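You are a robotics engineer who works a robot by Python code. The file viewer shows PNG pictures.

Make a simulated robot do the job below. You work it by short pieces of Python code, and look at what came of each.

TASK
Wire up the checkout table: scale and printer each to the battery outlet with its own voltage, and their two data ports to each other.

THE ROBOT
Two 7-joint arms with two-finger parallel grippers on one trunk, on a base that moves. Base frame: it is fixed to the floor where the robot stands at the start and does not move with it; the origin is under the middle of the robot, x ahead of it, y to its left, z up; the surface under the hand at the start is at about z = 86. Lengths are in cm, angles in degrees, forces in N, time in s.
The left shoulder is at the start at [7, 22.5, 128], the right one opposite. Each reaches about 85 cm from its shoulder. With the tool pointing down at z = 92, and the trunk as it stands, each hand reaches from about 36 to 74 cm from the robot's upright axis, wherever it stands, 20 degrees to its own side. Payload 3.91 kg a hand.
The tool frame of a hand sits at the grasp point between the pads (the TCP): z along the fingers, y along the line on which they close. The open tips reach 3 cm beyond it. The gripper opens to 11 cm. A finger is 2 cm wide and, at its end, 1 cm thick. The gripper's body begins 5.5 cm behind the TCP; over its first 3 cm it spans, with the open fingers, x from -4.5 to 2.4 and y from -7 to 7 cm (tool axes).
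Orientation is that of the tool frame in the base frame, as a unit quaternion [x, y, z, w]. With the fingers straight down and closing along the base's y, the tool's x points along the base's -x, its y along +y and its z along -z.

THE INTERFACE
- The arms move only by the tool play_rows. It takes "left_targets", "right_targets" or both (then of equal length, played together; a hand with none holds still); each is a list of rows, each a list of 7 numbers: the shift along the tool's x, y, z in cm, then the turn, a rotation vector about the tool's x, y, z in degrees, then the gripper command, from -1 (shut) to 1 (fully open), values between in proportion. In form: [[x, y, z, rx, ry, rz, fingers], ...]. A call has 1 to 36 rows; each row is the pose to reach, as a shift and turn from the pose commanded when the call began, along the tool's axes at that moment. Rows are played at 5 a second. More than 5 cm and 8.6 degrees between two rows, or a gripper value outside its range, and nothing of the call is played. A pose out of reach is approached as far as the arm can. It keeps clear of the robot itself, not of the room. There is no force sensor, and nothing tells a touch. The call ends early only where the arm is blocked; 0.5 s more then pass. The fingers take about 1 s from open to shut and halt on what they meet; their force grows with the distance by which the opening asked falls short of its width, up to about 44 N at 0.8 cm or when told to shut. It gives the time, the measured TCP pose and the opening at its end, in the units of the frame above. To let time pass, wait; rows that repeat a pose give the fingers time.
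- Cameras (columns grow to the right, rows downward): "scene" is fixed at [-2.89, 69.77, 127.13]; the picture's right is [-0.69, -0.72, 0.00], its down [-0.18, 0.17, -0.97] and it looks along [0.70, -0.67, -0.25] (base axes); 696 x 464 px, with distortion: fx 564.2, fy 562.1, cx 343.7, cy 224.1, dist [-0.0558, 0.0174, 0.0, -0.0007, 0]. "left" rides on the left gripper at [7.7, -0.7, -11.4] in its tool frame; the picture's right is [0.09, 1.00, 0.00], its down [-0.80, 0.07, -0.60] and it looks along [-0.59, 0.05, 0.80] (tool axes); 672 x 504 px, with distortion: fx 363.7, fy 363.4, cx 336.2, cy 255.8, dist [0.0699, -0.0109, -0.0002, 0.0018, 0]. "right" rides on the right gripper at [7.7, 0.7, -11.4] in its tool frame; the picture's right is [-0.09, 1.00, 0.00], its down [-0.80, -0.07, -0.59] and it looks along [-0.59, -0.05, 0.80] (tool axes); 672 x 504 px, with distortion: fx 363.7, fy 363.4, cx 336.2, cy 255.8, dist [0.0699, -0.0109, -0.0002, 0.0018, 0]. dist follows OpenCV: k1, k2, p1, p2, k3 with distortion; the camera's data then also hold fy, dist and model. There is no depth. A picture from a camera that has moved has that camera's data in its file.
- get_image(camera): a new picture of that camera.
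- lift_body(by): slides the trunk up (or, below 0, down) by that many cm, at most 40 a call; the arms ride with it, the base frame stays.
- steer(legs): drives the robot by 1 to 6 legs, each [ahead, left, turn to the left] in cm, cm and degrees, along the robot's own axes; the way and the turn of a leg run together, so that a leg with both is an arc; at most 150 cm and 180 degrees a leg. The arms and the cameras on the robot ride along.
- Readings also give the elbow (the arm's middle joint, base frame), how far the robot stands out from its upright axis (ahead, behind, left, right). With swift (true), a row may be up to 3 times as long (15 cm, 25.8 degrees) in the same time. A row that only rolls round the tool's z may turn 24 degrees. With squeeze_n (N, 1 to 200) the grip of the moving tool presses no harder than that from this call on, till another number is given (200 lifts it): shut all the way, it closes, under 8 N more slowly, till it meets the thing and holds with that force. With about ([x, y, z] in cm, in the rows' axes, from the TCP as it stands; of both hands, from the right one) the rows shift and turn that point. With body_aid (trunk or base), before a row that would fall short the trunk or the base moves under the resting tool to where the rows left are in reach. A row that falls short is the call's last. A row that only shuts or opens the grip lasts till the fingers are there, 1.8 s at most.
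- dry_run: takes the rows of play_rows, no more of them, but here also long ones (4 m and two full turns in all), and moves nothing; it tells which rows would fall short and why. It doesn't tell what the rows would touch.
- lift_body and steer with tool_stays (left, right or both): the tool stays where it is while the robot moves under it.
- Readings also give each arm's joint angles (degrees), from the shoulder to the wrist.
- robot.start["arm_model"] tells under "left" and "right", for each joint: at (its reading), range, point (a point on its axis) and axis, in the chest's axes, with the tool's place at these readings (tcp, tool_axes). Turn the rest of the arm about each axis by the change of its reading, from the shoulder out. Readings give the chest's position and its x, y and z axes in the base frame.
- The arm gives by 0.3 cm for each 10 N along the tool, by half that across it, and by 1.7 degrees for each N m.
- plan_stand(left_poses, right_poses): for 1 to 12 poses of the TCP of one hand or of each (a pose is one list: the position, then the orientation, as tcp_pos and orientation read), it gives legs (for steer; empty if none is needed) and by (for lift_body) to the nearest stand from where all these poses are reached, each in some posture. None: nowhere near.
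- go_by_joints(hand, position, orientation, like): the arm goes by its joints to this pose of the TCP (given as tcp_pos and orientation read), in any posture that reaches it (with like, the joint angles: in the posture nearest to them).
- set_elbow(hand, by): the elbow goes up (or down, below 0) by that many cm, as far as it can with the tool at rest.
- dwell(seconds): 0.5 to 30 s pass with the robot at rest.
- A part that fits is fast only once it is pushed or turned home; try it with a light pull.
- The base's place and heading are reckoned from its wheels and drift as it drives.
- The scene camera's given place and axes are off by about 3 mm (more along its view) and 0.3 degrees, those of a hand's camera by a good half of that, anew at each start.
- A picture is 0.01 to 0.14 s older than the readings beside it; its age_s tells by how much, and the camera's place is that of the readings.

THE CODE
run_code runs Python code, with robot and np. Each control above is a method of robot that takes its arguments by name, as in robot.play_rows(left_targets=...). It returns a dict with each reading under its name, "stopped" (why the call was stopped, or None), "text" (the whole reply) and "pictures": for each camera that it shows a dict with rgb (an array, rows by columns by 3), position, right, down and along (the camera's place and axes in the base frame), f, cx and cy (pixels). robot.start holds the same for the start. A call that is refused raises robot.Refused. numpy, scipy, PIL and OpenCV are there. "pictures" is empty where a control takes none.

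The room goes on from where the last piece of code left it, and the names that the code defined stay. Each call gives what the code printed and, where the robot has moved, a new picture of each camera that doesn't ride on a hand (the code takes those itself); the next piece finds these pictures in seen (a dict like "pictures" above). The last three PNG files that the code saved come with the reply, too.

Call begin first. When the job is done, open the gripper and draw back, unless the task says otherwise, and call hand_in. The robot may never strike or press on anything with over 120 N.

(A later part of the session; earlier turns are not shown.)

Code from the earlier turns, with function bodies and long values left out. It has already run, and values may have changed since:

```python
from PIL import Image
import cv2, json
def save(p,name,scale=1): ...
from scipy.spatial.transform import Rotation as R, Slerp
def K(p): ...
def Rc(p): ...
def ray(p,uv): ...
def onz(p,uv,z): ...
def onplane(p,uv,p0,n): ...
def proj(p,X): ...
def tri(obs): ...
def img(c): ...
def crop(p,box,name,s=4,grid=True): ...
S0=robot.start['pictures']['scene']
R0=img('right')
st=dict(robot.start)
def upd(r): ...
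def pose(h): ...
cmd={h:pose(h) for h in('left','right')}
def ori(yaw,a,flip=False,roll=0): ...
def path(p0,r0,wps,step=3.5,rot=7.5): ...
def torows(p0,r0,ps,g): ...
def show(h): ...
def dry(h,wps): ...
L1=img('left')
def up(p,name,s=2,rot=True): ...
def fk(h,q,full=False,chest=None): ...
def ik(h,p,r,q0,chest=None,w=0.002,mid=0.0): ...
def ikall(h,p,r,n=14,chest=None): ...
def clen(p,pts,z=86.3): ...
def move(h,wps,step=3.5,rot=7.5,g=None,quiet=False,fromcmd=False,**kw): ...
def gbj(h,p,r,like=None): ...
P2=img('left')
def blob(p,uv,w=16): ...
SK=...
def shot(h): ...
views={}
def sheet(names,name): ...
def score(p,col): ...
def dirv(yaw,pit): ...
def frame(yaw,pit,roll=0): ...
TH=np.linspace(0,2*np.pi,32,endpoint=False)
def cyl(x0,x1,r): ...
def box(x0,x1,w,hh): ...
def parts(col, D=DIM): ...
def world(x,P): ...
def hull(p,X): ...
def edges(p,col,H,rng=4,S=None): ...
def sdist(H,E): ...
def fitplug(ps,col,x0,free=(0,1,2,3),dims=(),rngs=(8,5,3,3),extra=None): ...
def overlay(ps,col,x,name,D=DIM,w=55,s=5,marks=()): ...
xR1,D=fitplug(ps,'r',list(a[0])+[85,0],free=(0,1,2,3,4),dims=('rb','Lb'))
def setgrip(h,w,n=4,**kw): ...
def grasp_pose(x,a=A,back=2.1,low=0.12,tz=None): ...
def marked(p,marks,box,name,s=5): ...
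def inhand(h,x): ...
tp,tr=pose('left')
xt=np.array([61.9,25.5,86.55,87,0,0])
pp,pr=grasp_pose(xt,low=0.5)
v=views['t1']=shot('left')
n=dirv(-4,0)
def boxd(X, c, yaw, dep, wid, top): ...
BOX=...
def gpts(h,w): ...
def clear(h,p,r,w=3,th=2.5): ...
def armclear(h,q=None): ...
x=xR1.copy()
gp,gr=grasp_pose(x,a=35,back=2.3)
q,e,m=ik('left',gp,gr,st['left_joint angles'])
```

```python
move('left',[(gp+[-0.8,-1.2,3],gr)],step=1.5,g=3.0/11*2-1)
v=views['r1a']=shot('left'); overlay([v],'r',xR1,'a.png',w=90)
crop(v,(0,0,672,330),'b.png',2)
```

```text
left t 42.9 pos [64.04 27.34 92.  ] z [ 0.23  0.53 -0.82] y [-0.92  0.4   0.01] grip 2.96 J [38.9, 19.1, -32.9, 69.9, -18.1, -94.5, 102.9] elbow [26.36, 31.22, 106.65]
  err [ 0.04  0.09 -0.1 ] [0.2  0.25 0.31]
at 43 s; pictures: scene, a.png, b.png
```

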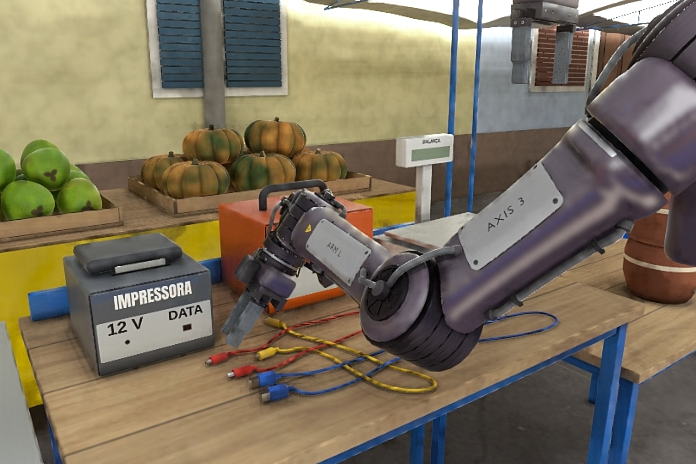

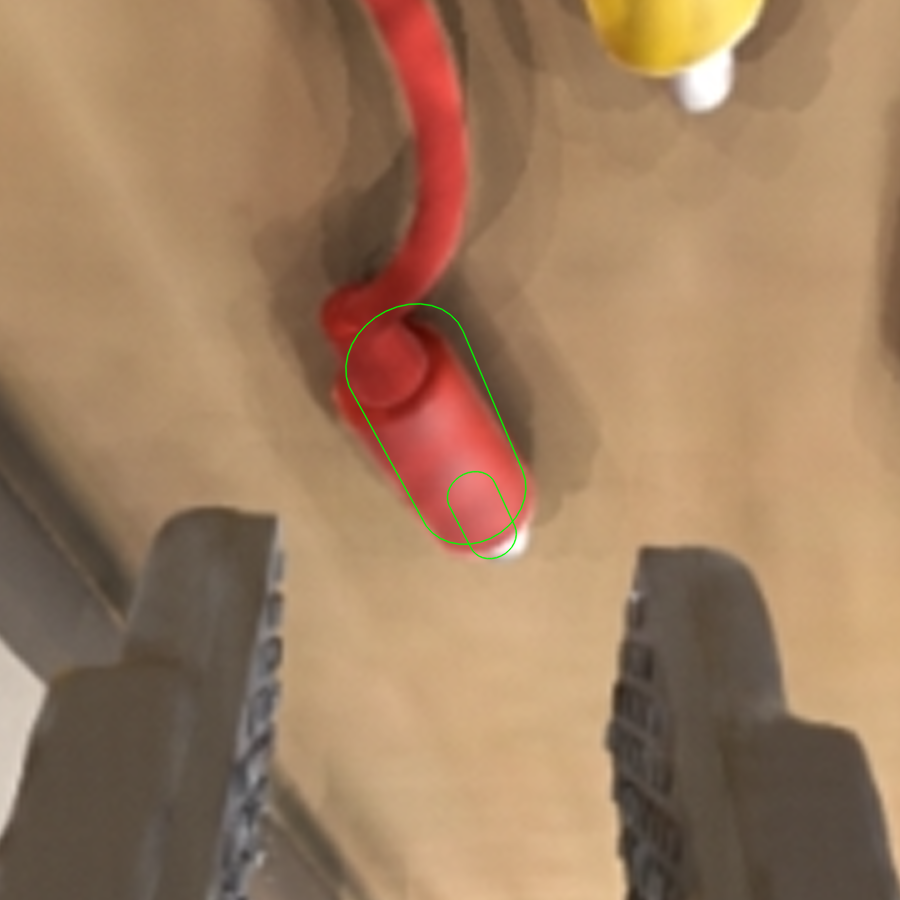

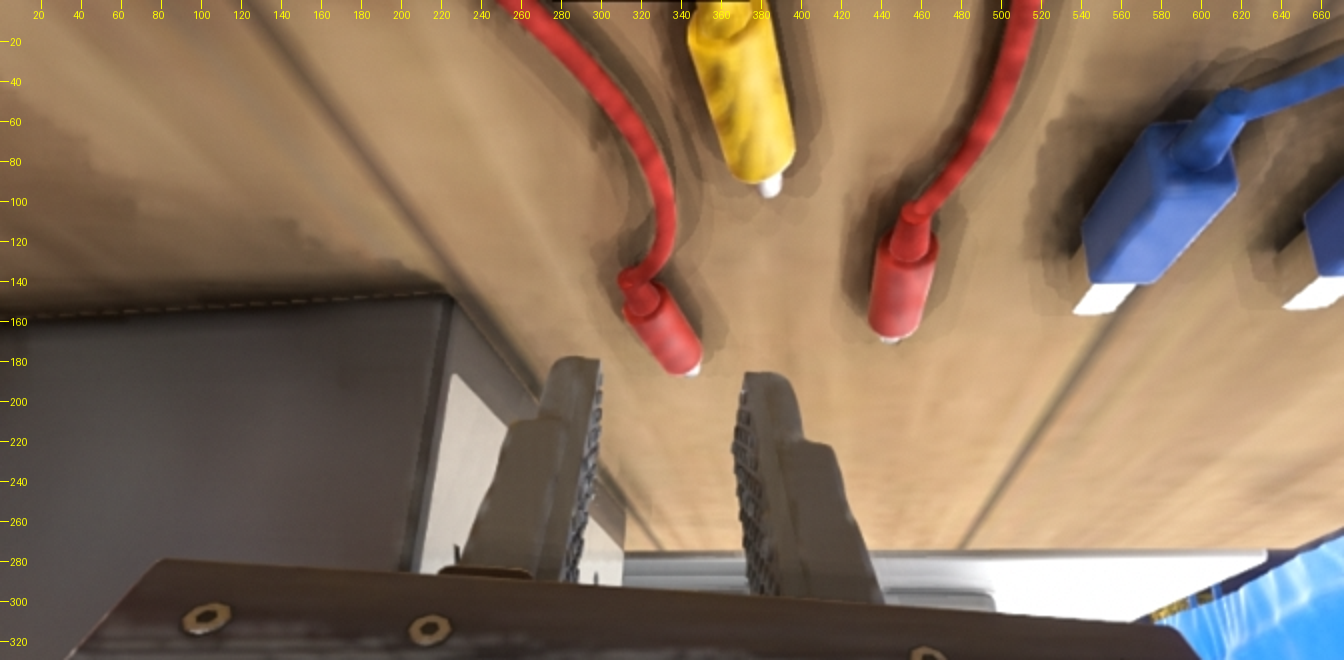

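```python
gp=gp+[0.15,0,0]
move('left',[(gp+[0,0,1.2],gr)],step=1,quiet=True)
move('left',[(gp,gr)],step=0.4)
v1=shot('left')
setgrip('left',0,5)
v2=shot('left')
move('left',[(gp+[-1,-2.5,4],gr)],step=1.2)
v3=shot('left')
def strip(vs,box,name,s=4):
    ims=[np.array(crop(v,box,name,s)) for v in vs]; Image.fromarray(np.hstack(ims)).save(name)
strip([v1,v2,v3],(280,130,400,260),'a.png')
```

```text
left t 45.2 pos [65.06 28.42 89.1 ] z [ 0.24  0.53 -0.82] y [-0.91  0.41  0.  ] grip 2.96 J [40.1, 19.5, -35.9, 64.0, -16.6, -88.3, 102.9] elbow [26.61, 31.25, 107.14]
  err [ 0.11 -0.03 -0.  ] [ 0.29 -0.04 -0.23]
left grip 1.07
left t 48.4 pos [63.79 25.92 93.15] z [ 0.23  0.52 -0.82] y [-0.91  0.41  0.  ] grip 1.07 J [39.1, 18.0, -32.7, 71.5, -17.0, -96.5, 101.7] elbow [26.6, 30.9, 106.55]
  err [-0.16 -0.03  0.05] [-0.15  0.1  -0.11]
at 48 s; pictures: scene, a.png
```

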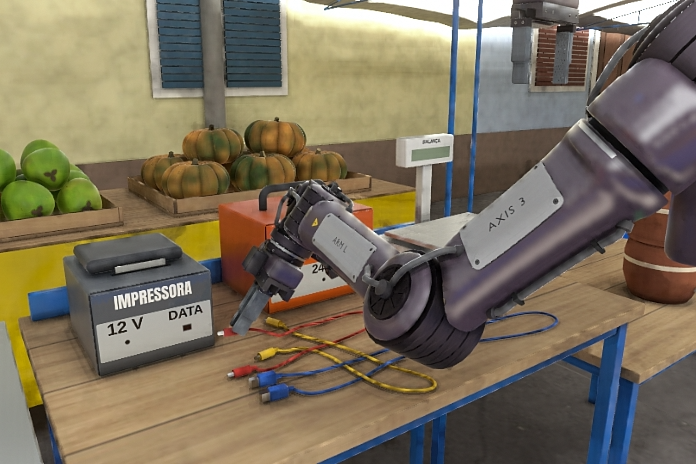

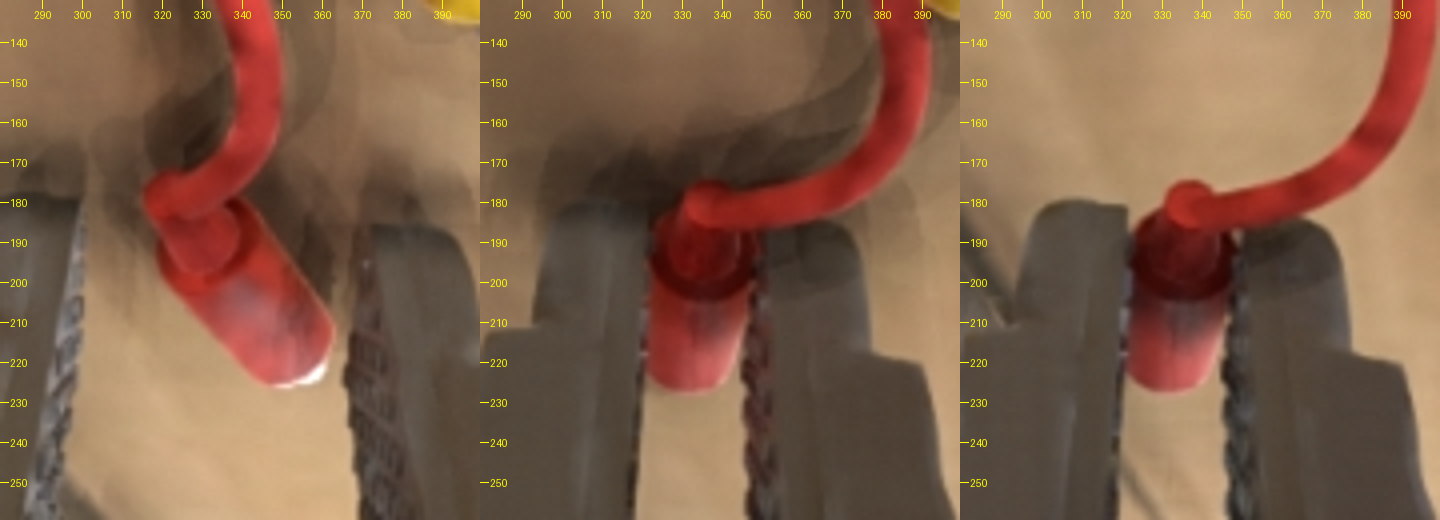

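```python
pt=np.array([46,-33,114.]); rt=ori(-4,22)
q,e,m=ik('right',pt,rt,[100,70,-90,115,-65,-10,120],mid=0.1); print(q,e,m)
dry('right',[(pt,rt)])
```

```text
[ 134.62   74.12 -117.64  121.23  -83.      1.09  139.46] 0.0024468193193812296 1.0000000071984232
every row is in reach
at 48 s; pictures: scene
```

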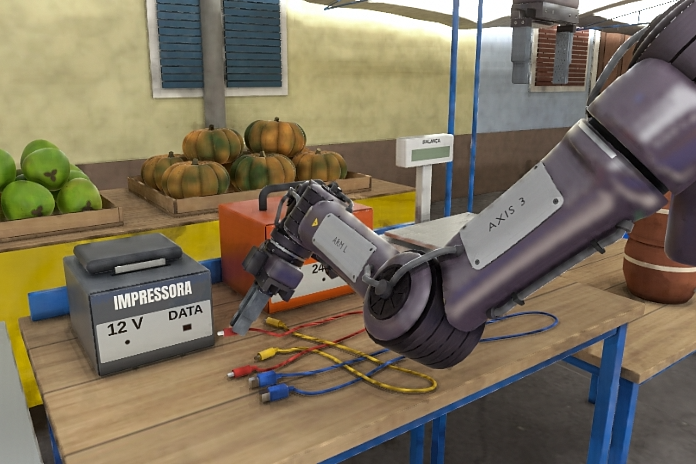

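```python
for z in(76,80,84):
    b=onz(S0,(660,292),z); print(z,b,onplane(S0,(660,172),b,dirv(-60,0)),onplane(S0,(624,260),b,dirv(-60,0)))
move('right',[(pt,rt)],step=3)
v=views['S0']=shot('right'); crop(v,(0,0,672,330),'a.png',2)
```

```text
76 [ 36.81 -78.41  76.  ] [ 40.16 -76.48 106.41] [ 44.95 -73.71  83.67]
80 [ 33.71 -66.82  80.  ] [ 36.79 -65.04 108.03] [ 41.21 -62.49  87.07]
84 [ 30.6  -55.23  84.  ] [ 33.42 -53.6  109.65] [ 37.47 -51.26  90.47]
right t 51.0 pos [ 45.95 -33.14 113.92] z [ 0.38 -0.03 -0.93] y [ 0.07  1.   -0.  ] grip 11.01 J [148.3, 72.3, -133.0, 122.4, -78.5, 3.3, 140.1] elbow [13.95, -50.36, 135.95]
  err [-0.05 -0.14 -0.08] [-0.05 -0.15  0.02]
at 51 s; pictures: scene, a.png
```

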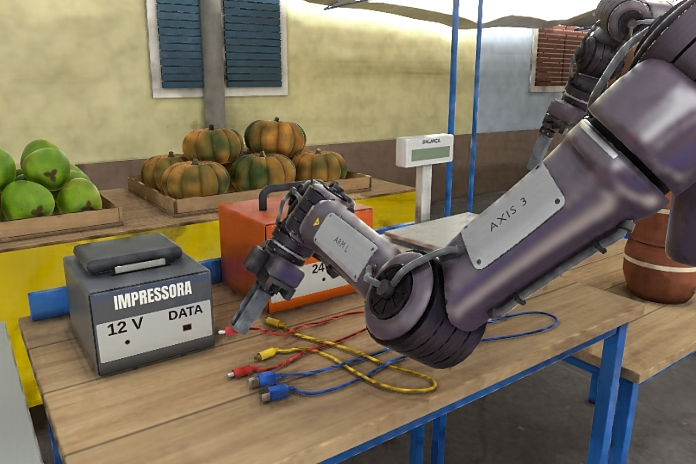

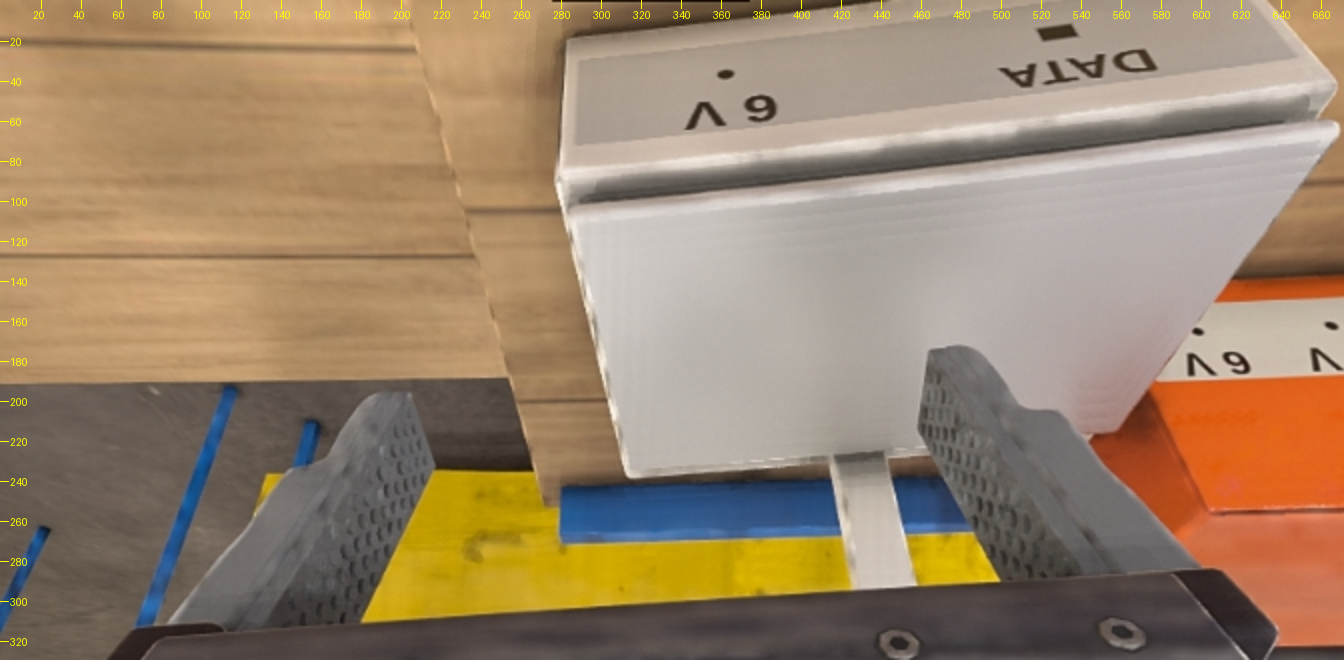

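```python
move('left',[([61,18,101],ori(45,35)),([59,8,106],ori(20,35))],step=2.2,rot=6)
r=upd(robot.set_elbow(hand='left',by=18)); cmd['left']=pose('left'); show('left'); print(armclear('left'))
```

```text
left t 54.5 pos [ 59.09   8.05 106.02] z [ 0.54  0.2  -0.82] y [-0.34  0.94 -0.  ] grip 1.08 J [32.9, 2.6, -24.9, 98.5, -36.0, -104.1, 76.9] elbow [24.6, 22.93, 103.94]
  err [0.09 0.05 0.02] [ 0.02 -0.1  -0.07]
left t 56.6 pos [ 59.1    8.07 105.98] z [ 0.54  0.2  -0.82] y [-0.34  0.94 -0.  ] grip 1.08 J [46.5, 15.3, -57.6, 96.3, 51.8, -106.1, 20.1] elbow [29.28, 28.8, 108.74]
{'printer': 31.2, 'lid': 33.9, 'battery': 24.3, 'handle': 26.9, 'scale': 21.7, 'pole': 29.1}
at 57 s; pictures: scene
```

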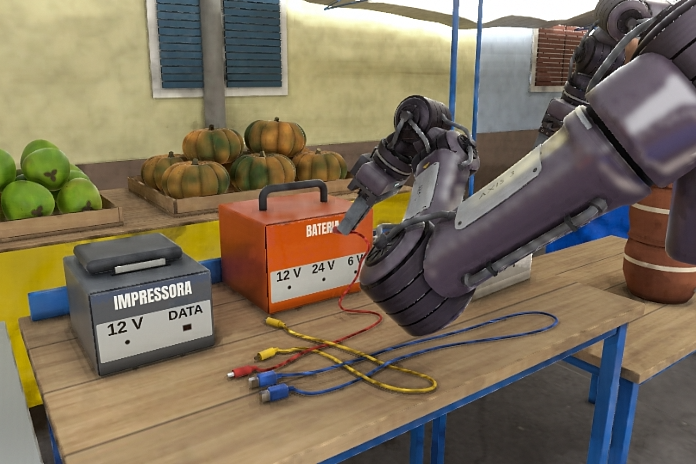

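```python
def topview(p,name,x0=30,x1=80,y0=-45,y1=55,z=86.2,s=14):
    xs=np.linspace(x1,x0,(x1-x0)*s); ys=np.linspace(y1,y0,(y1-y0)*s)
    X,Y=np.meshgrid(xs,ys,indexing='ij'); P=np.stack([X,Y,X*0+z],-1).reshape(-1,3)
    c=(P-np.array(p['position']))@Rc(p); a=c[:,0]/c[:,2];b=c[:,1]/c[:,2]; r2=a*a+b*b; k=p['dist']; f=1+k[0]*r2+k[1]*r2*r2
    u=(a*f+2*k[2]*a*b+k[3]*(r2+2*a*a))*p['f']+p['cx']; v=(b*f+k[2]*(r2+2*b*b)+2*k[3]*a*b)*p['fy']+p['cy']
    bad=(c[:,2]<=0)|(r2>2.5); u[bad]=-9
    im=cv2.remap(p['rgb'],u.reshape(X.shape).astype('f4'),v.reshape(X.shape).astype('f4'),cv2.INTER_CUBIC)
    for x in range(x0//5*5+5,x1,5):
        for y in range(y0//5*5+5,y1,5): cv2.drawMarker(im,(int((y1-y)*s),int((x1-x)*s)),(255,255,255),cv2.MARKER_CROSS,5,1)
        cv2.putText(im,str(x),(2,int((x1-x)*s)+4),0,0.45,(0,255,0),1)
    for y in range(y0//5*5+5,y1,5): cv2.putText(im,str(y),(int((y1-y)*s)-10,12),0,0.45,(0,255,0),1)
    Image.fromarray(im).save(name)
move('left',[([56,2,107],ori(0,35))],step=2.2,rot=6)
topview(img('scene'),'a.png')
```

```text
left t 58.6 pos [ 55.85   1.84 107.16] z [ 0.57  0.   -0.82] y [-0.  1.  0.] grip 1.08 J [32.3, 6.1, -41.3, 106.0, 14.8, -100.1, 27.1] elbow [24.25, 24.55, 103.12]
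  err [-0.15 -0.16  0.16] [ 0.07 -0.06  0.14]
at 59 s; pictures: scene, a.png
```

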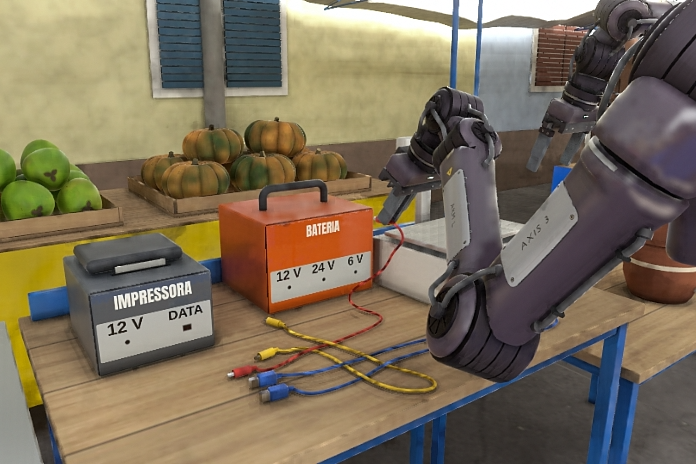

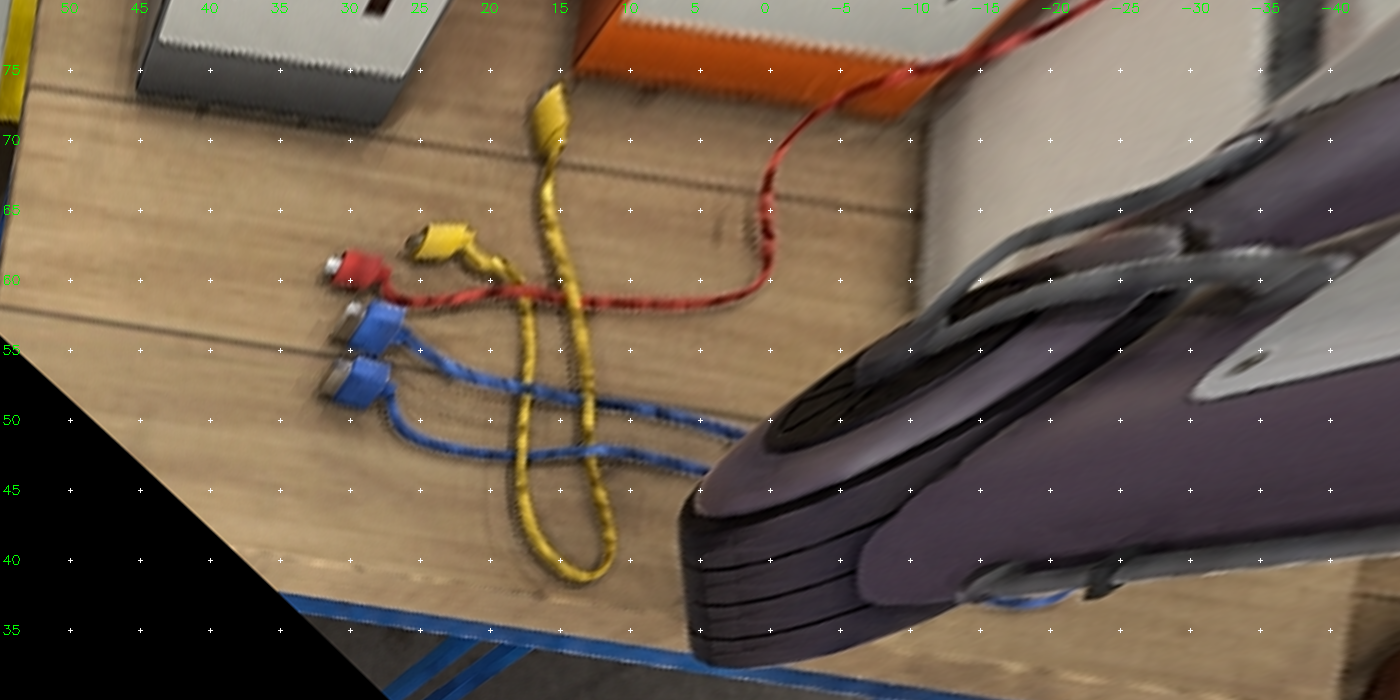

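```python
xt=np.array([62.5,-3.0,86.55,0,0,0]); pp,pr=grasp_pose(xt,a=35,back=2.3,low=0.25); print(pp,clear('left',pp,pr))
move('left',[([57.5,1.5,98],pr)],step=1.5)
r=upd(robot.set_elbow(hand='left',by=18)); cmd['left']=pose('left'); show('left'); print(armclear('left'))
```

```text
[59.3  -3.   89.23] {'body-scale': 1.1}
left t 60.5 pos [57.47  1.49 97.88] z [ 0.58 -0.   -0.82] y [ 0.  1. -0.] grip 1.08 J [25.9, 7.0, -42.9, 97.5, 15.4, -85.4, 28.0] elbow [21.31, 24.78, 101.57]
  err [-0.03 -0.01 -0.12] [-0.18 -0.28 -0.18]
left t 63.1 pos [57.49  1.52 97.87] z [ 0.58 -0.01 -0.82] y [-0.    1.   -0.01] grip 1.08 J [60.7, 17.4, -65.2, 87.8, -78.4, -59.0, 139.4] elbow [32.99, 29.73, 114.31]
{'printer': 30.2, 'lid': 33.3, 'battery': 21.7, 'handle': 26.3, 'scale': 14.3, 'pole': 29.0}
at 63 s; pictures: scene
```

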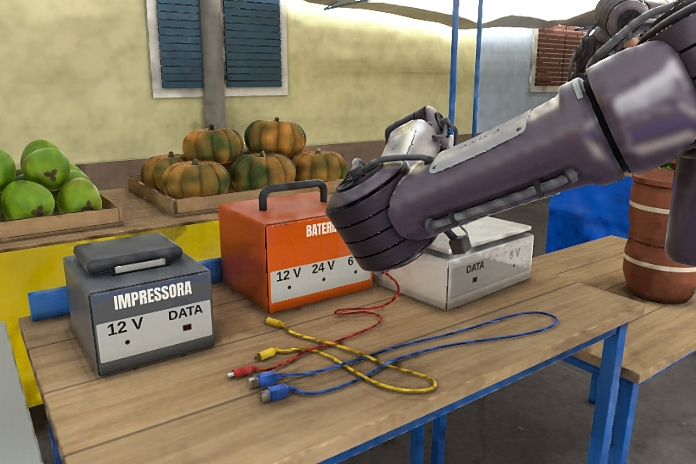

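```python
xt=np.array([62.0,-3.8,86.55,-12,0,0]); pp,pr=grasp_pose(xt,a=35,back=2.3,low=0.25); print(pp,clear('left',pp,pr))
move('left',[(pp+[0,1,4],pr)],step=1.5)
r=upd(robot.set_elbow(hand='left',by=14)); cmd['left']=pose('left'); show('left')
move('left',[(pp+[0,0,1.5],pr)],step=1.0)
v=shot('left'); crop(v,(0,0,672,330),'a.png',2)
topview(img('scene'),'b.png')
```

```text
[58.87 -3.13 89.23] {'body-scale': 1.3}
left t 64.5 pos [58.92 -1.91 93.3 ] z [ 0.56 -0.12 -0.82] y [0.21 0.98 0.  ] grip 1.08 J [60.9, 17.3, -73.7, 82.4, -57.1, -50.8, 116.1] elbow [32.96, 29.63, 114.31]
  err [0.05 0.22 0.07] [0.2  0.33 0.01]
left t 66.3 pos [58.82 -2.06 93.31] z [ 0.56 -0.12 -0.82] y [0.21 0.98 0.  ] grip 1.08 J [91.9, 10.6, -116.3, 84.1, -47.0, -26.3, 148.6] elbow [36.57, 26.12, 128.36]
left t 67.4 pos [59.08 -3.21 90.6 ] z [ 0.56 -0.12 -0.82] y [0.21 0.98 0.01] grip 1.08 J [88.2, 7.8, -117.3, 79.8, -44.4, -27.9, 147.0] elbow [36.81, 24.74, 126.5]
  err [ 0.21 -0.08 -0.13] [ 0.25 -0.26  0.05]
at 67 s; pictures: scene, a.png, b.png
```

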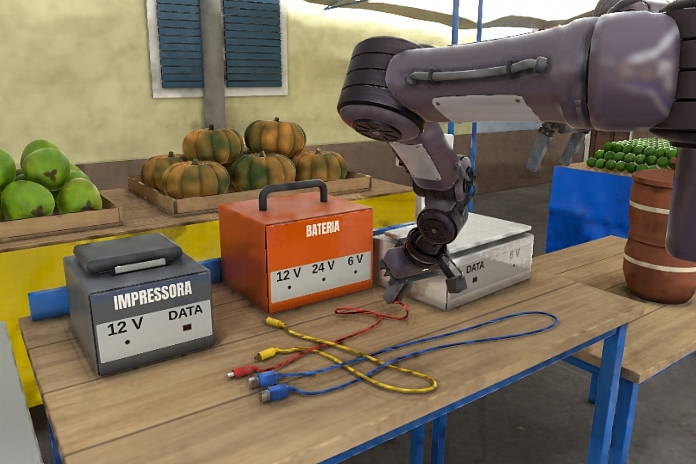

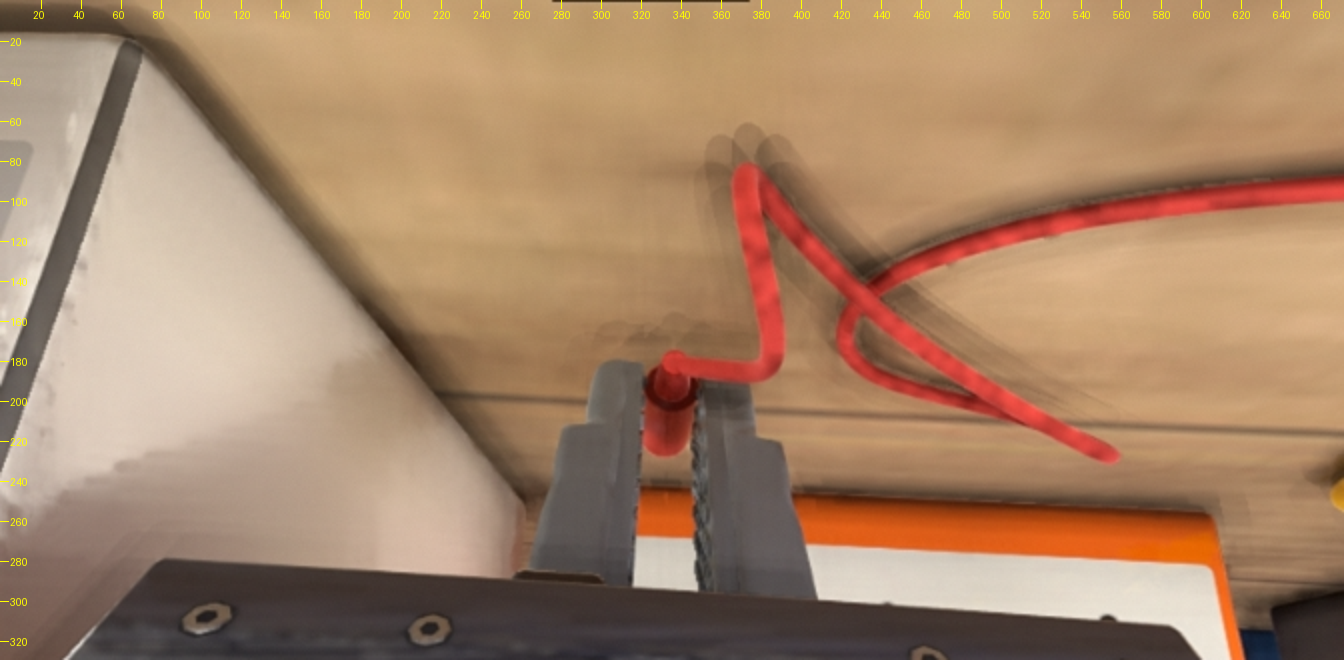

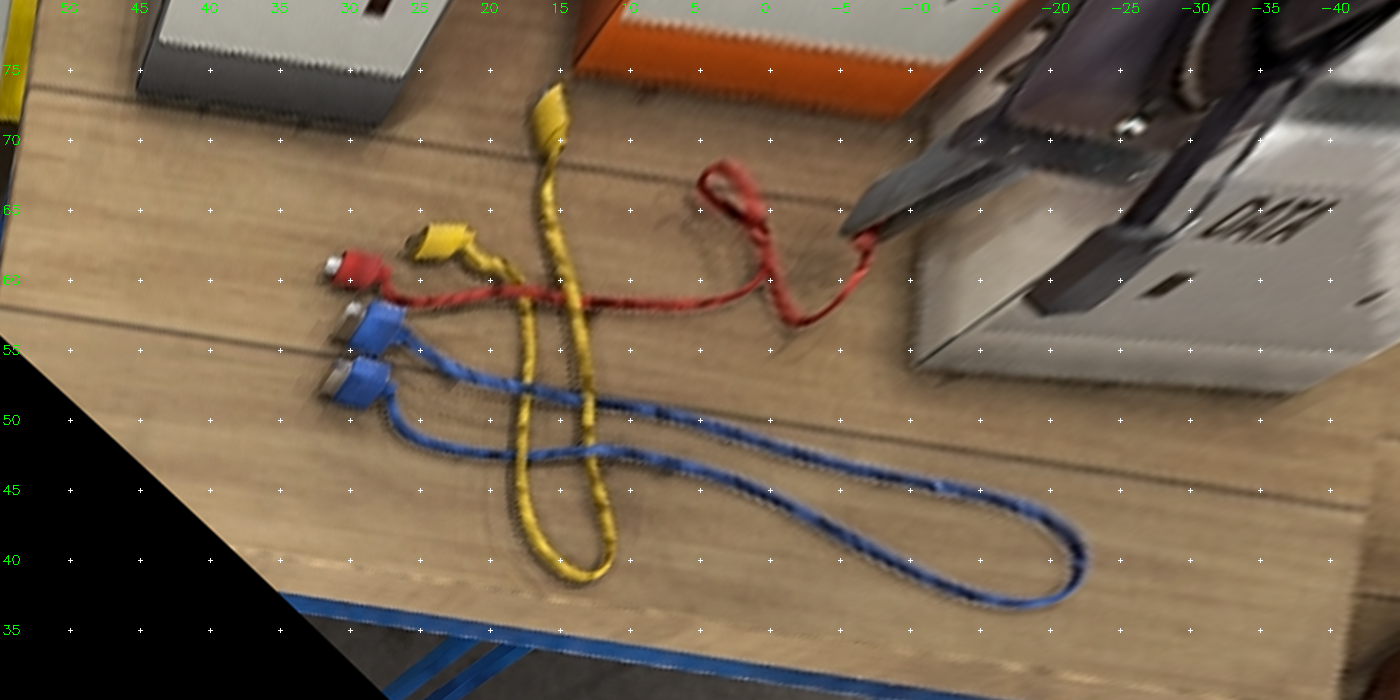

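```python
move('left',[(pp,pr)],step=0.5)
setgrip('left',2.6,4)
move('left',[(pp+[0,0.5,5],pr)],step=1.5)
v=views['r1b']=shot('left'); crop(v,(0,0,672,330),'a.png',2)
```

```text
left t 68.2 pos [58.75 -2.95 89.25] z [ 0.56 -0.12 -0.82] y [ 0.21  0.98 -0.  ] grip 1.08 J [86.7, 7.9, -117.8, 79.0, -42.8, -28.2, 146.1] elbow [36.85, 25.03, 125.65]
  err [-0.12  0.18  0.02] [-0.15  0.15 -0.09]
left grip 2.59
left t 71.1 pos [58.9  -2.67 94.08] z [ 0.56 -0.12 -0.82] y [ 0.21  0.98 -0.  ] grip 2.59 J [91.2, 10.9, -114.2, 84.4, -48.1, -27.4, 148.1] elbow [36.63, 26.51, 128.39]
  err [ 0.03 -0.04 -0.15] [-0.33 -0.2  -0.01]
at 71 s; pictures: scene, a.png
```

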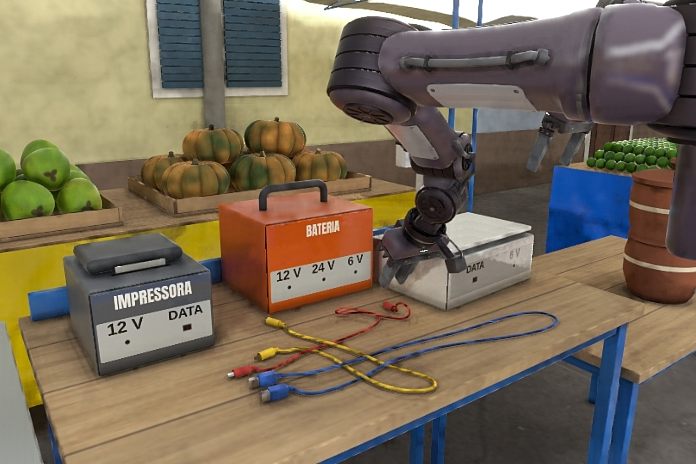

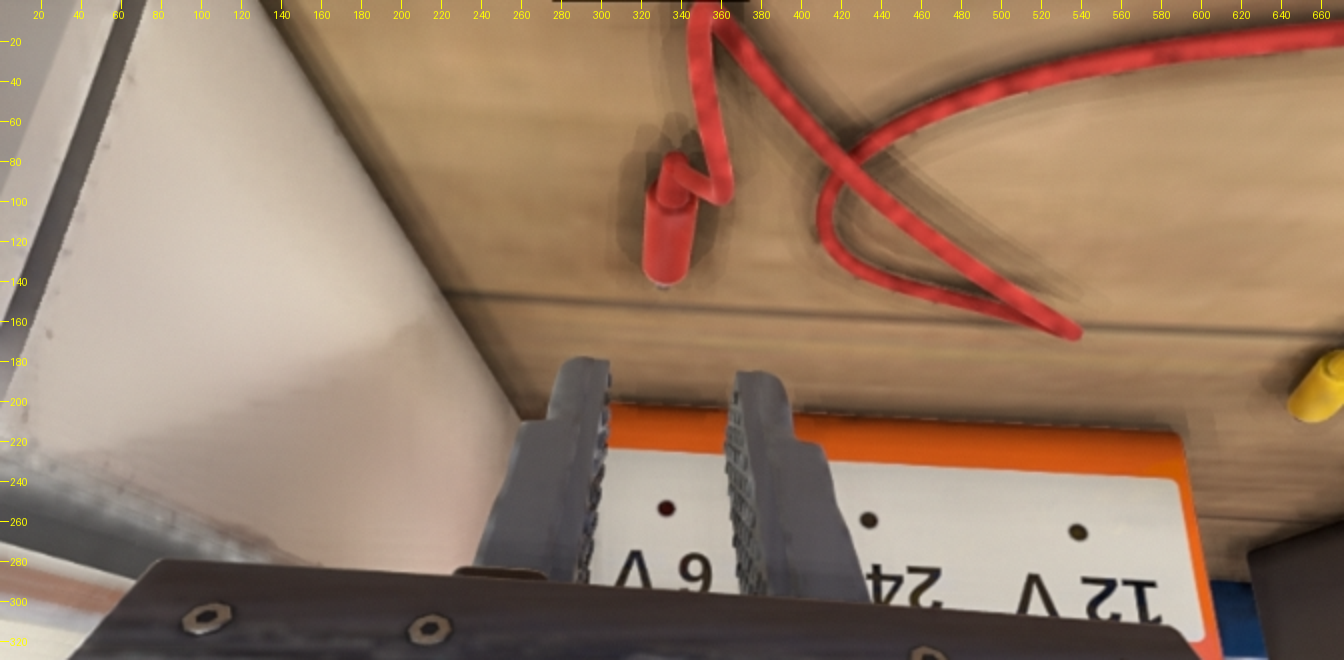

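```python
SK.update(p12=[72.39,41.2,90.36],pD=[70.92,32.31,90.4],b12=[73.7,10.08,90.4],b24=[72.66,2.69,90.35],b6=[71.6,-4.7,90.4])
def safe(h,wps,w=None,th=0.8):
    p0,r0=pose(h); bad={}
    for p,r in path(p0,r0,wps,1.5,4):
        for k,d in clear(h,p,r,st[h+'_grip_width'] if w is None else w,th).items(): bad[k]=min(bad.get(k,9),d)
        T=p+r.apply([[sx,sy*(st[h+'_grip_width']/2+1),3] for sx in(-1,1) for sy in(-1,1)])
        for b,B in BOX.items():
            d=boxd(T,*B).min()
            if d<th: bad['tip-'+b]=min(bad.get('tip-'+b,9),round(float(d),1))
    if bad: raise RuntimeError(str(bad))
def smove(h,wps,**kw):
    safe(h,wps); return move(h,wps,**kw)
smove('left',[([64,4,95],ori(-25,32))],quiet=True); views['B3']=shot('left')
smove('left',[([65,12,94],ori(-55,35))]); views['B4']=shot('left')
smove('left',[([63,16,96],ori(-35,35))]); views['B5']=shot('left')
smove('right',[([43,-29,104],ori(-4,28)),([44,-28,96],ori(-4,28))]); views['S1']=shot('right')
smove('right',[([45,-21,95],ori(-4,28))],quiet=True); views['S2']=shot('right')
smove('right',[([44,-22,97],ori(-35,28))],quiet=True); views['S3']=shot('right')
smove('right',[([44,-25,98],ori(25,20))]); views['S4']=shot('right')
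sheet(['B3','B4','B5','S1','S2','S3','S4'],'a.png')
```

```text
left t 74.4 pos [64.94 12.13 93.85] z [ 0.33 -0.47 -0.82] y [0.82 0.57 0.  ] grip 2.59 J [95.0, 31.7, -125.9, 74.8, -22.5, 15.5, 89.2] elbow [33.31, 36.66, 129.61]
  err [-0.06  0.13 -0.15] [ 0.06 -0.06  0.07]
left t 75.5 pos [63.06 15.77 96.07] z [ 0.47 -0.33 -0.82] y [ 0.58  0.82 -0.  ] grip 2.59 J [97.8, 41.3, -122.4, 88.6, -28.8, -1.5, 103.3] elbow [30.48, 40.88, 130.55]
  err [ 0.06 -0.23  0.07] [ 0.1   0.15 -0.39]
right t 78.1 pos [ 44.07 -27.95  95.98] z [ 0.47 -0.03 -0.88] y [0.07 1.   0.  ] grip 11.01 J [106.0, 73.3, -126.4, 128.4, -52.1, -31.9, 139.5] elbow [17.05, -50.94, 129.4]
  err [ 0.07  0.05 -0.02] [ 0.05 -0.16 -0.  ]
!!! t: 81.2
left_tcp_pos: [63.06, 15.78, 96.06]
left_orientation: [0.29, 0.909, -0.091, 0.285]
left_grip_width: 2.59
left_joint angles: [99.3, 41.8, -122.1, 89.6, -30.1, -1.2, 103.9]
left_elbow: [30.39, 40.79, 130.19]
right_tcp_pos: [44.64, -21.41, 95.67]
right_orientation: [0.14, 0.961, -0.035, 0.237]
right_grip_width: 11.01
right_joint angles: [72.3, 54.5, -85.4, 123.6, -84.3, -41.8, 173.7]
right_elbow: [25.17, -45.88, 121.67]
right hand out of reach, approached as far as the arm can: row 3 (row 3: joint 5, 7 at its end (1 is at the shoulder); short by 0.5 cm and 6.0 degrees)
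right joints allow a turn about the tool's z of: [0.0, -350.0]
trunk travel left (down, up): [-77.0, 17.0]
robot x, y, heading: [0.03, 0.17, 0.0]
stands out: [66.4, 26.5, 49.2, 52.3]
chest position: [0.55, 0.01, 127.31]
chest axes: [[1.0, 0.0, -0.0043], [0.0, 1.0, 0.0001], [0.0043, -0.0001, 1.0]]
Traceback (most recent call last):
  File "code27", line 19, in <module>
    smove('right',[([44,-22,97],ori(-35,28))],quiet=True); views['S3']=shot('right')
    ~~~~~^^^^^^^^^^^^^^^^^^^^^^^^^^^^^^^^^^^^^^^^^^^^^^^^
  File "code27", line 13, in smove
    safe(h,wps); return move(h,wps,**kw)
                        ~~~~^^^^^^^^^^^^
  File "code7", line 12, in move
    print('!!!',r['text']); cmd[h]=pose(h); raise RuntimeError('move fell short')
                                            ^^^^^^^^^^^^^^^^^^^^^^^^^^^^^^^^^^^^^
RuntimeError: move fell short
at 81 s; pictures: scene
```

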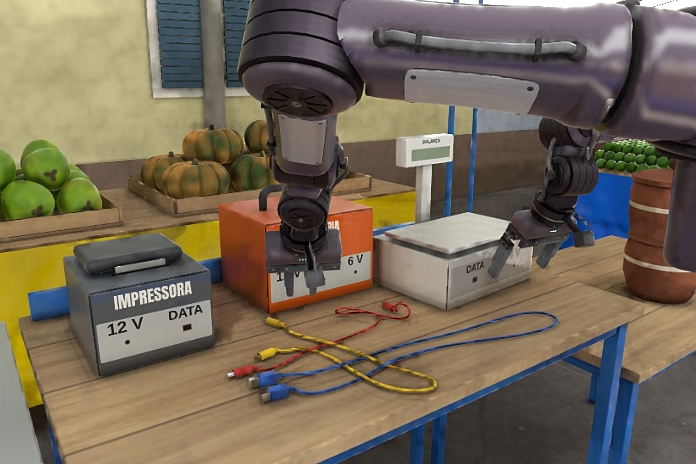

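```python
views['S3']=shot('right')
smove('right',[([44,-25,97],ori(5,25)),([44,-27,98],ori(30,20))]); views['S4']=shot('right')
smove('right',[([45,-30,95],ori(45,30))]); views['S5']=shot('right')
smove('right',[([44,-20,102],ori(15,25)),([50,-8,107],ori(5,25))]); views['S6']=shot('right')
print(armclear('right'))
sheet(['B3','B4','B5','S1','S2','S3','S4','S5'],'a.png')
```

```text
right t 83.2 pos [ 43.78 -26.98  98.01] z [ 0.3   0.18 -0.94] y [-0.5   0.86  0.  ] grip 11.01 J [72.4, 77.8, -80.6, 122.6, -65.1, -11.8, 100.7] elbow [14.92, -51.51, 125.74]
  err [-0.22  0.02  0.01] [ 0.28 -0.22  0.19]
Traceback (most recent call last):
  File "code28", line 4, in <module>
    smove('right',[([45,-30,95],ori(45,30))]); views['S5']=shot('right')
    ~~~~~^^^^^^^^^^^^^^^^^^^^^^^^^^^^^^^^^^^^
  File "code27", line 13, in smove
    safe(h,wps); return move(h,wps,**kw)
    ~~~~^^^^^^^
  File "code27", line 11, in safe
    if bad: raise RuntimeError(str(bad))
            ^^^^^^^^^^^^^^^^^^^^^^^^^^^^
RuntimeError: {'tip-scale': 0.2}
at 83 s; pictures: scene
```

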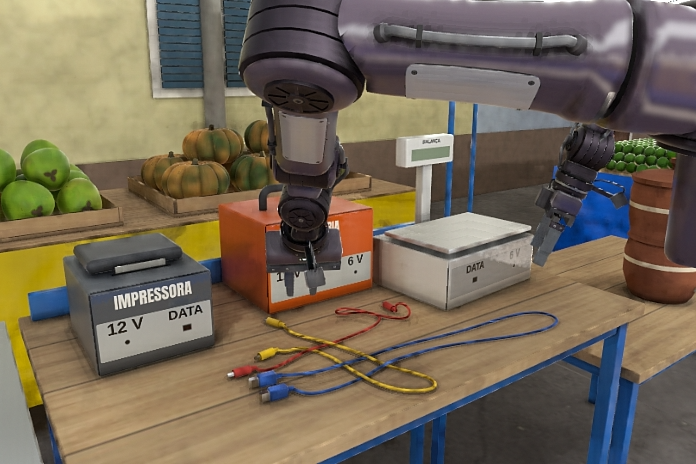

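```python
smove('right',[([42.5,-31,95],ori(45,30))]); views['S5']=shot('right')
smove('right',[([43,-22,103],ori(20,25)),([52,-8,107],ori(5,25))]); views['S6']=shot('right')
print(armclear('right'))
sheet(['B3','B4','B5','S1','S2','S3','S4','S5'],'a.png')
```

```text
right t 84.7 pos [ 42.54 -31.13  95.12] z [ 0.35  0.35 -0.87] y [-0.7   0.71  0.  ] grip 11.01 J [64.7, 90.6, -84.9, 119.9, -43.8, -0.3, 70.6] elbow [9.07, -52.53, 127.35]
  err [ 0.04 -0.13  0.12] [-0.07  0.16 -0.46]
right t 87.7 pos [ 51.99  -7.92 106.78] z [ 0.42  0.04 -0.91] y [-0.1  1.  -0. ] grip 11.01 J [106.7, 30.9, -102.1, 109.0, -74.6, -11.8, 162.1] elbow [32.69, -36.01, 135.14]
  err [-0.01  0.08 -0.22] [-0.15 -0.1   0.48]
{'printer': 45.8, 'lid': 47.7, 'battery': 28.3, 'handle': 31.3, 'scale': 21.6, 'pole': 28.3}
at 88 s; pictures: scene, a.png
```

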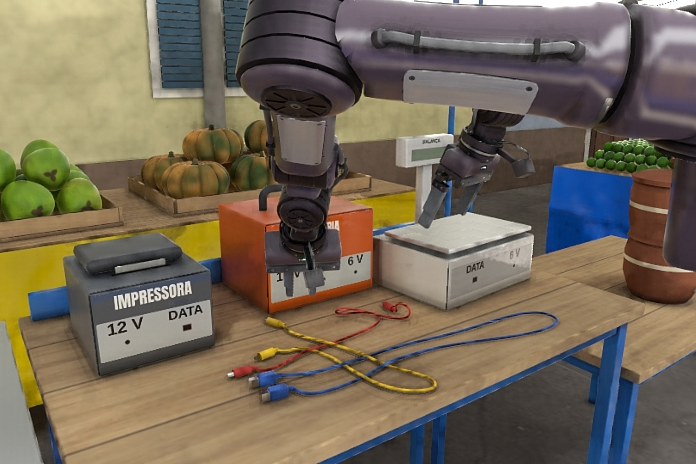

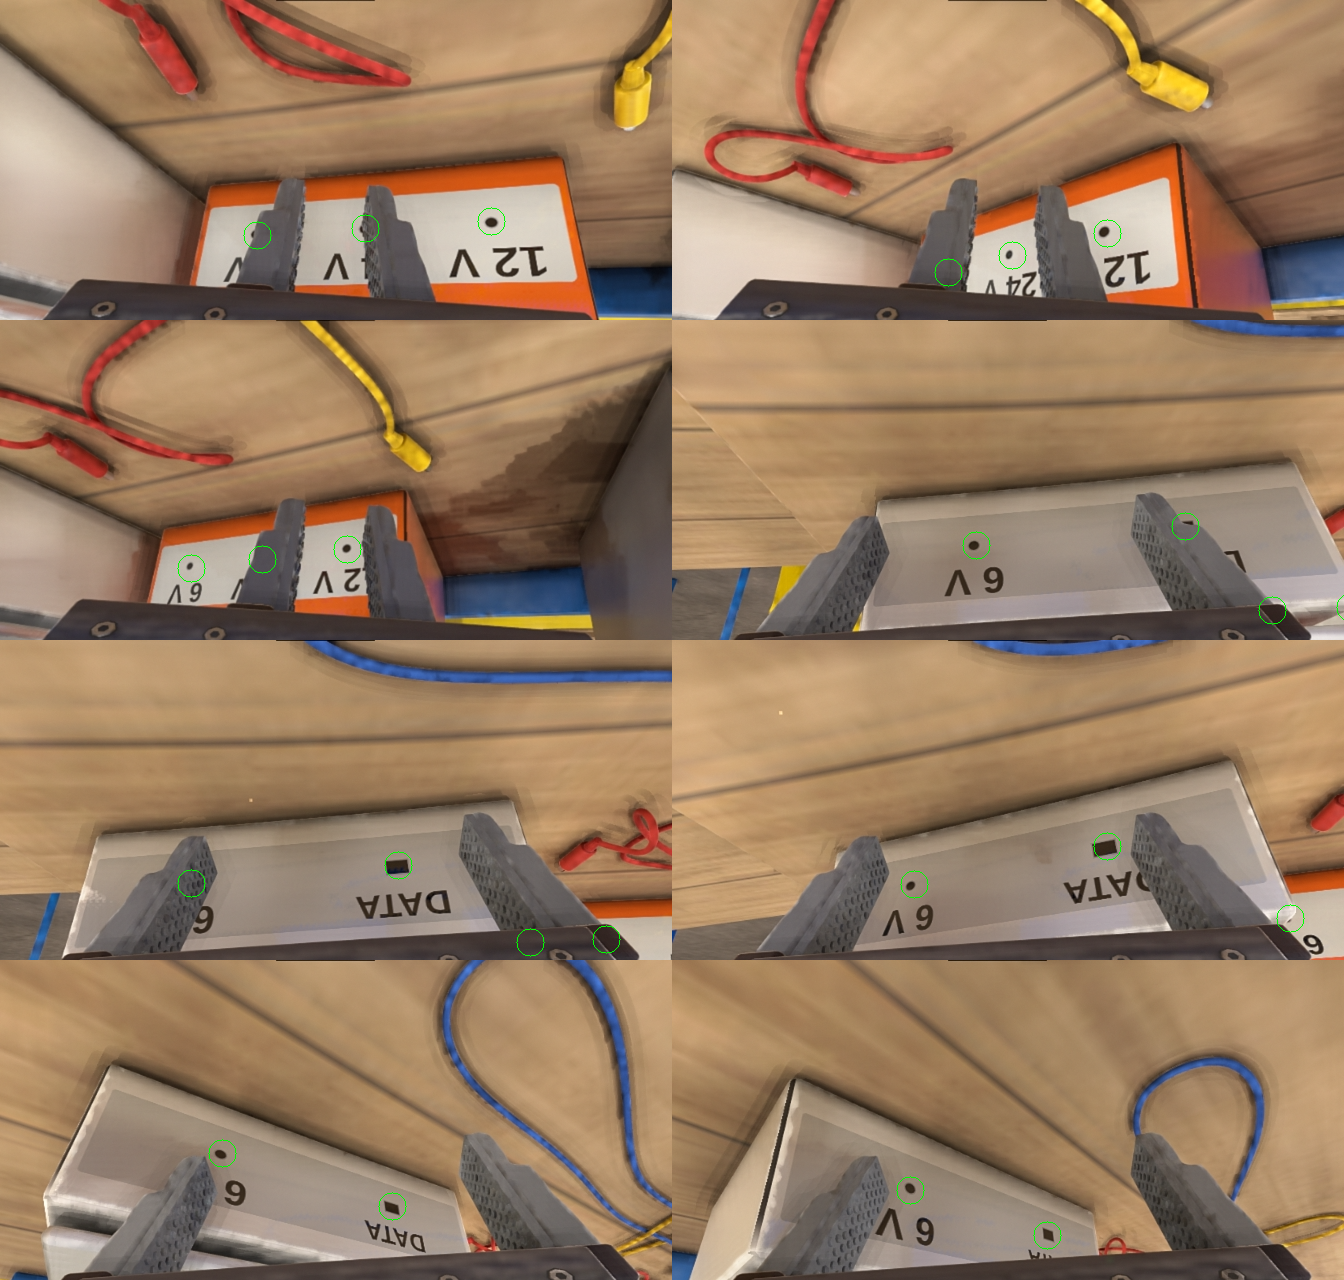

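```python
smove('right',[([58,-1,104],ori(-5,28)),([64,0,97],ori(-9,28))]); views['C1']=shot('right')
smove('right',[([64,1,101],ori(20,22))]); views['C2']=shot('right')
setgrip('right',3.0,3)
smove('right',[([62,-1,100],ori(0,26)),([59.5,-3,94],ori(-10,28))]); views['C3']=shot('right')
print(armclear('right'))
sheet(['S0','S6','C1','C2','C3'],'a.png')
```

```text
right t 89.5 pos [64.09  0.08 97.22] z [ 0.47 -0.08 -0.88] y [ 0.16  0.99 -0.  ] grip 11.01 J [95.3, 1.8, -111.2, 64.4, -64.7, -13.5, 162.8] elbow [37.11, -21.8, 128.94]
  err [0.09 0.08 0.22] [-0.11 -0.2  -0.12]
right t 91.3 pos [ 63.83   0.92 100.97] z [ 0.35  0.13 -0.93] y [-0.34  0.94  0.01] grip 11.01 J [100.2, 7.3, -110.7, 67.0, -59.2, 2.4, 132.9] elbow [36.65, -24.62, 131.67]
  err [-0.17 -0.08 -0.03] [ 0.18  0.37 -0.12]
right grip 3.01
right t 94.9 pos [59.33 -3.12 94.05] z [ 0.47 -0.08 -0.88] y [0.18 0.98 0.  ] grip 3.01 J [89.7, 11.4, -107.4, 78.9, -66.5, -24.8, 166.9] elbow [36.79, -26.62, 126.67]
  err [-0.17 -0.12  0.05] [ 0.03 -0.24 -0.16]
{'printer': 31.6, 'lid': 34.3, 'battery': 16.8, 'handle': 21.8, 'scale': 9.4, 'pole': 24.2}
at 95 s; pictures: scene, a.png
```

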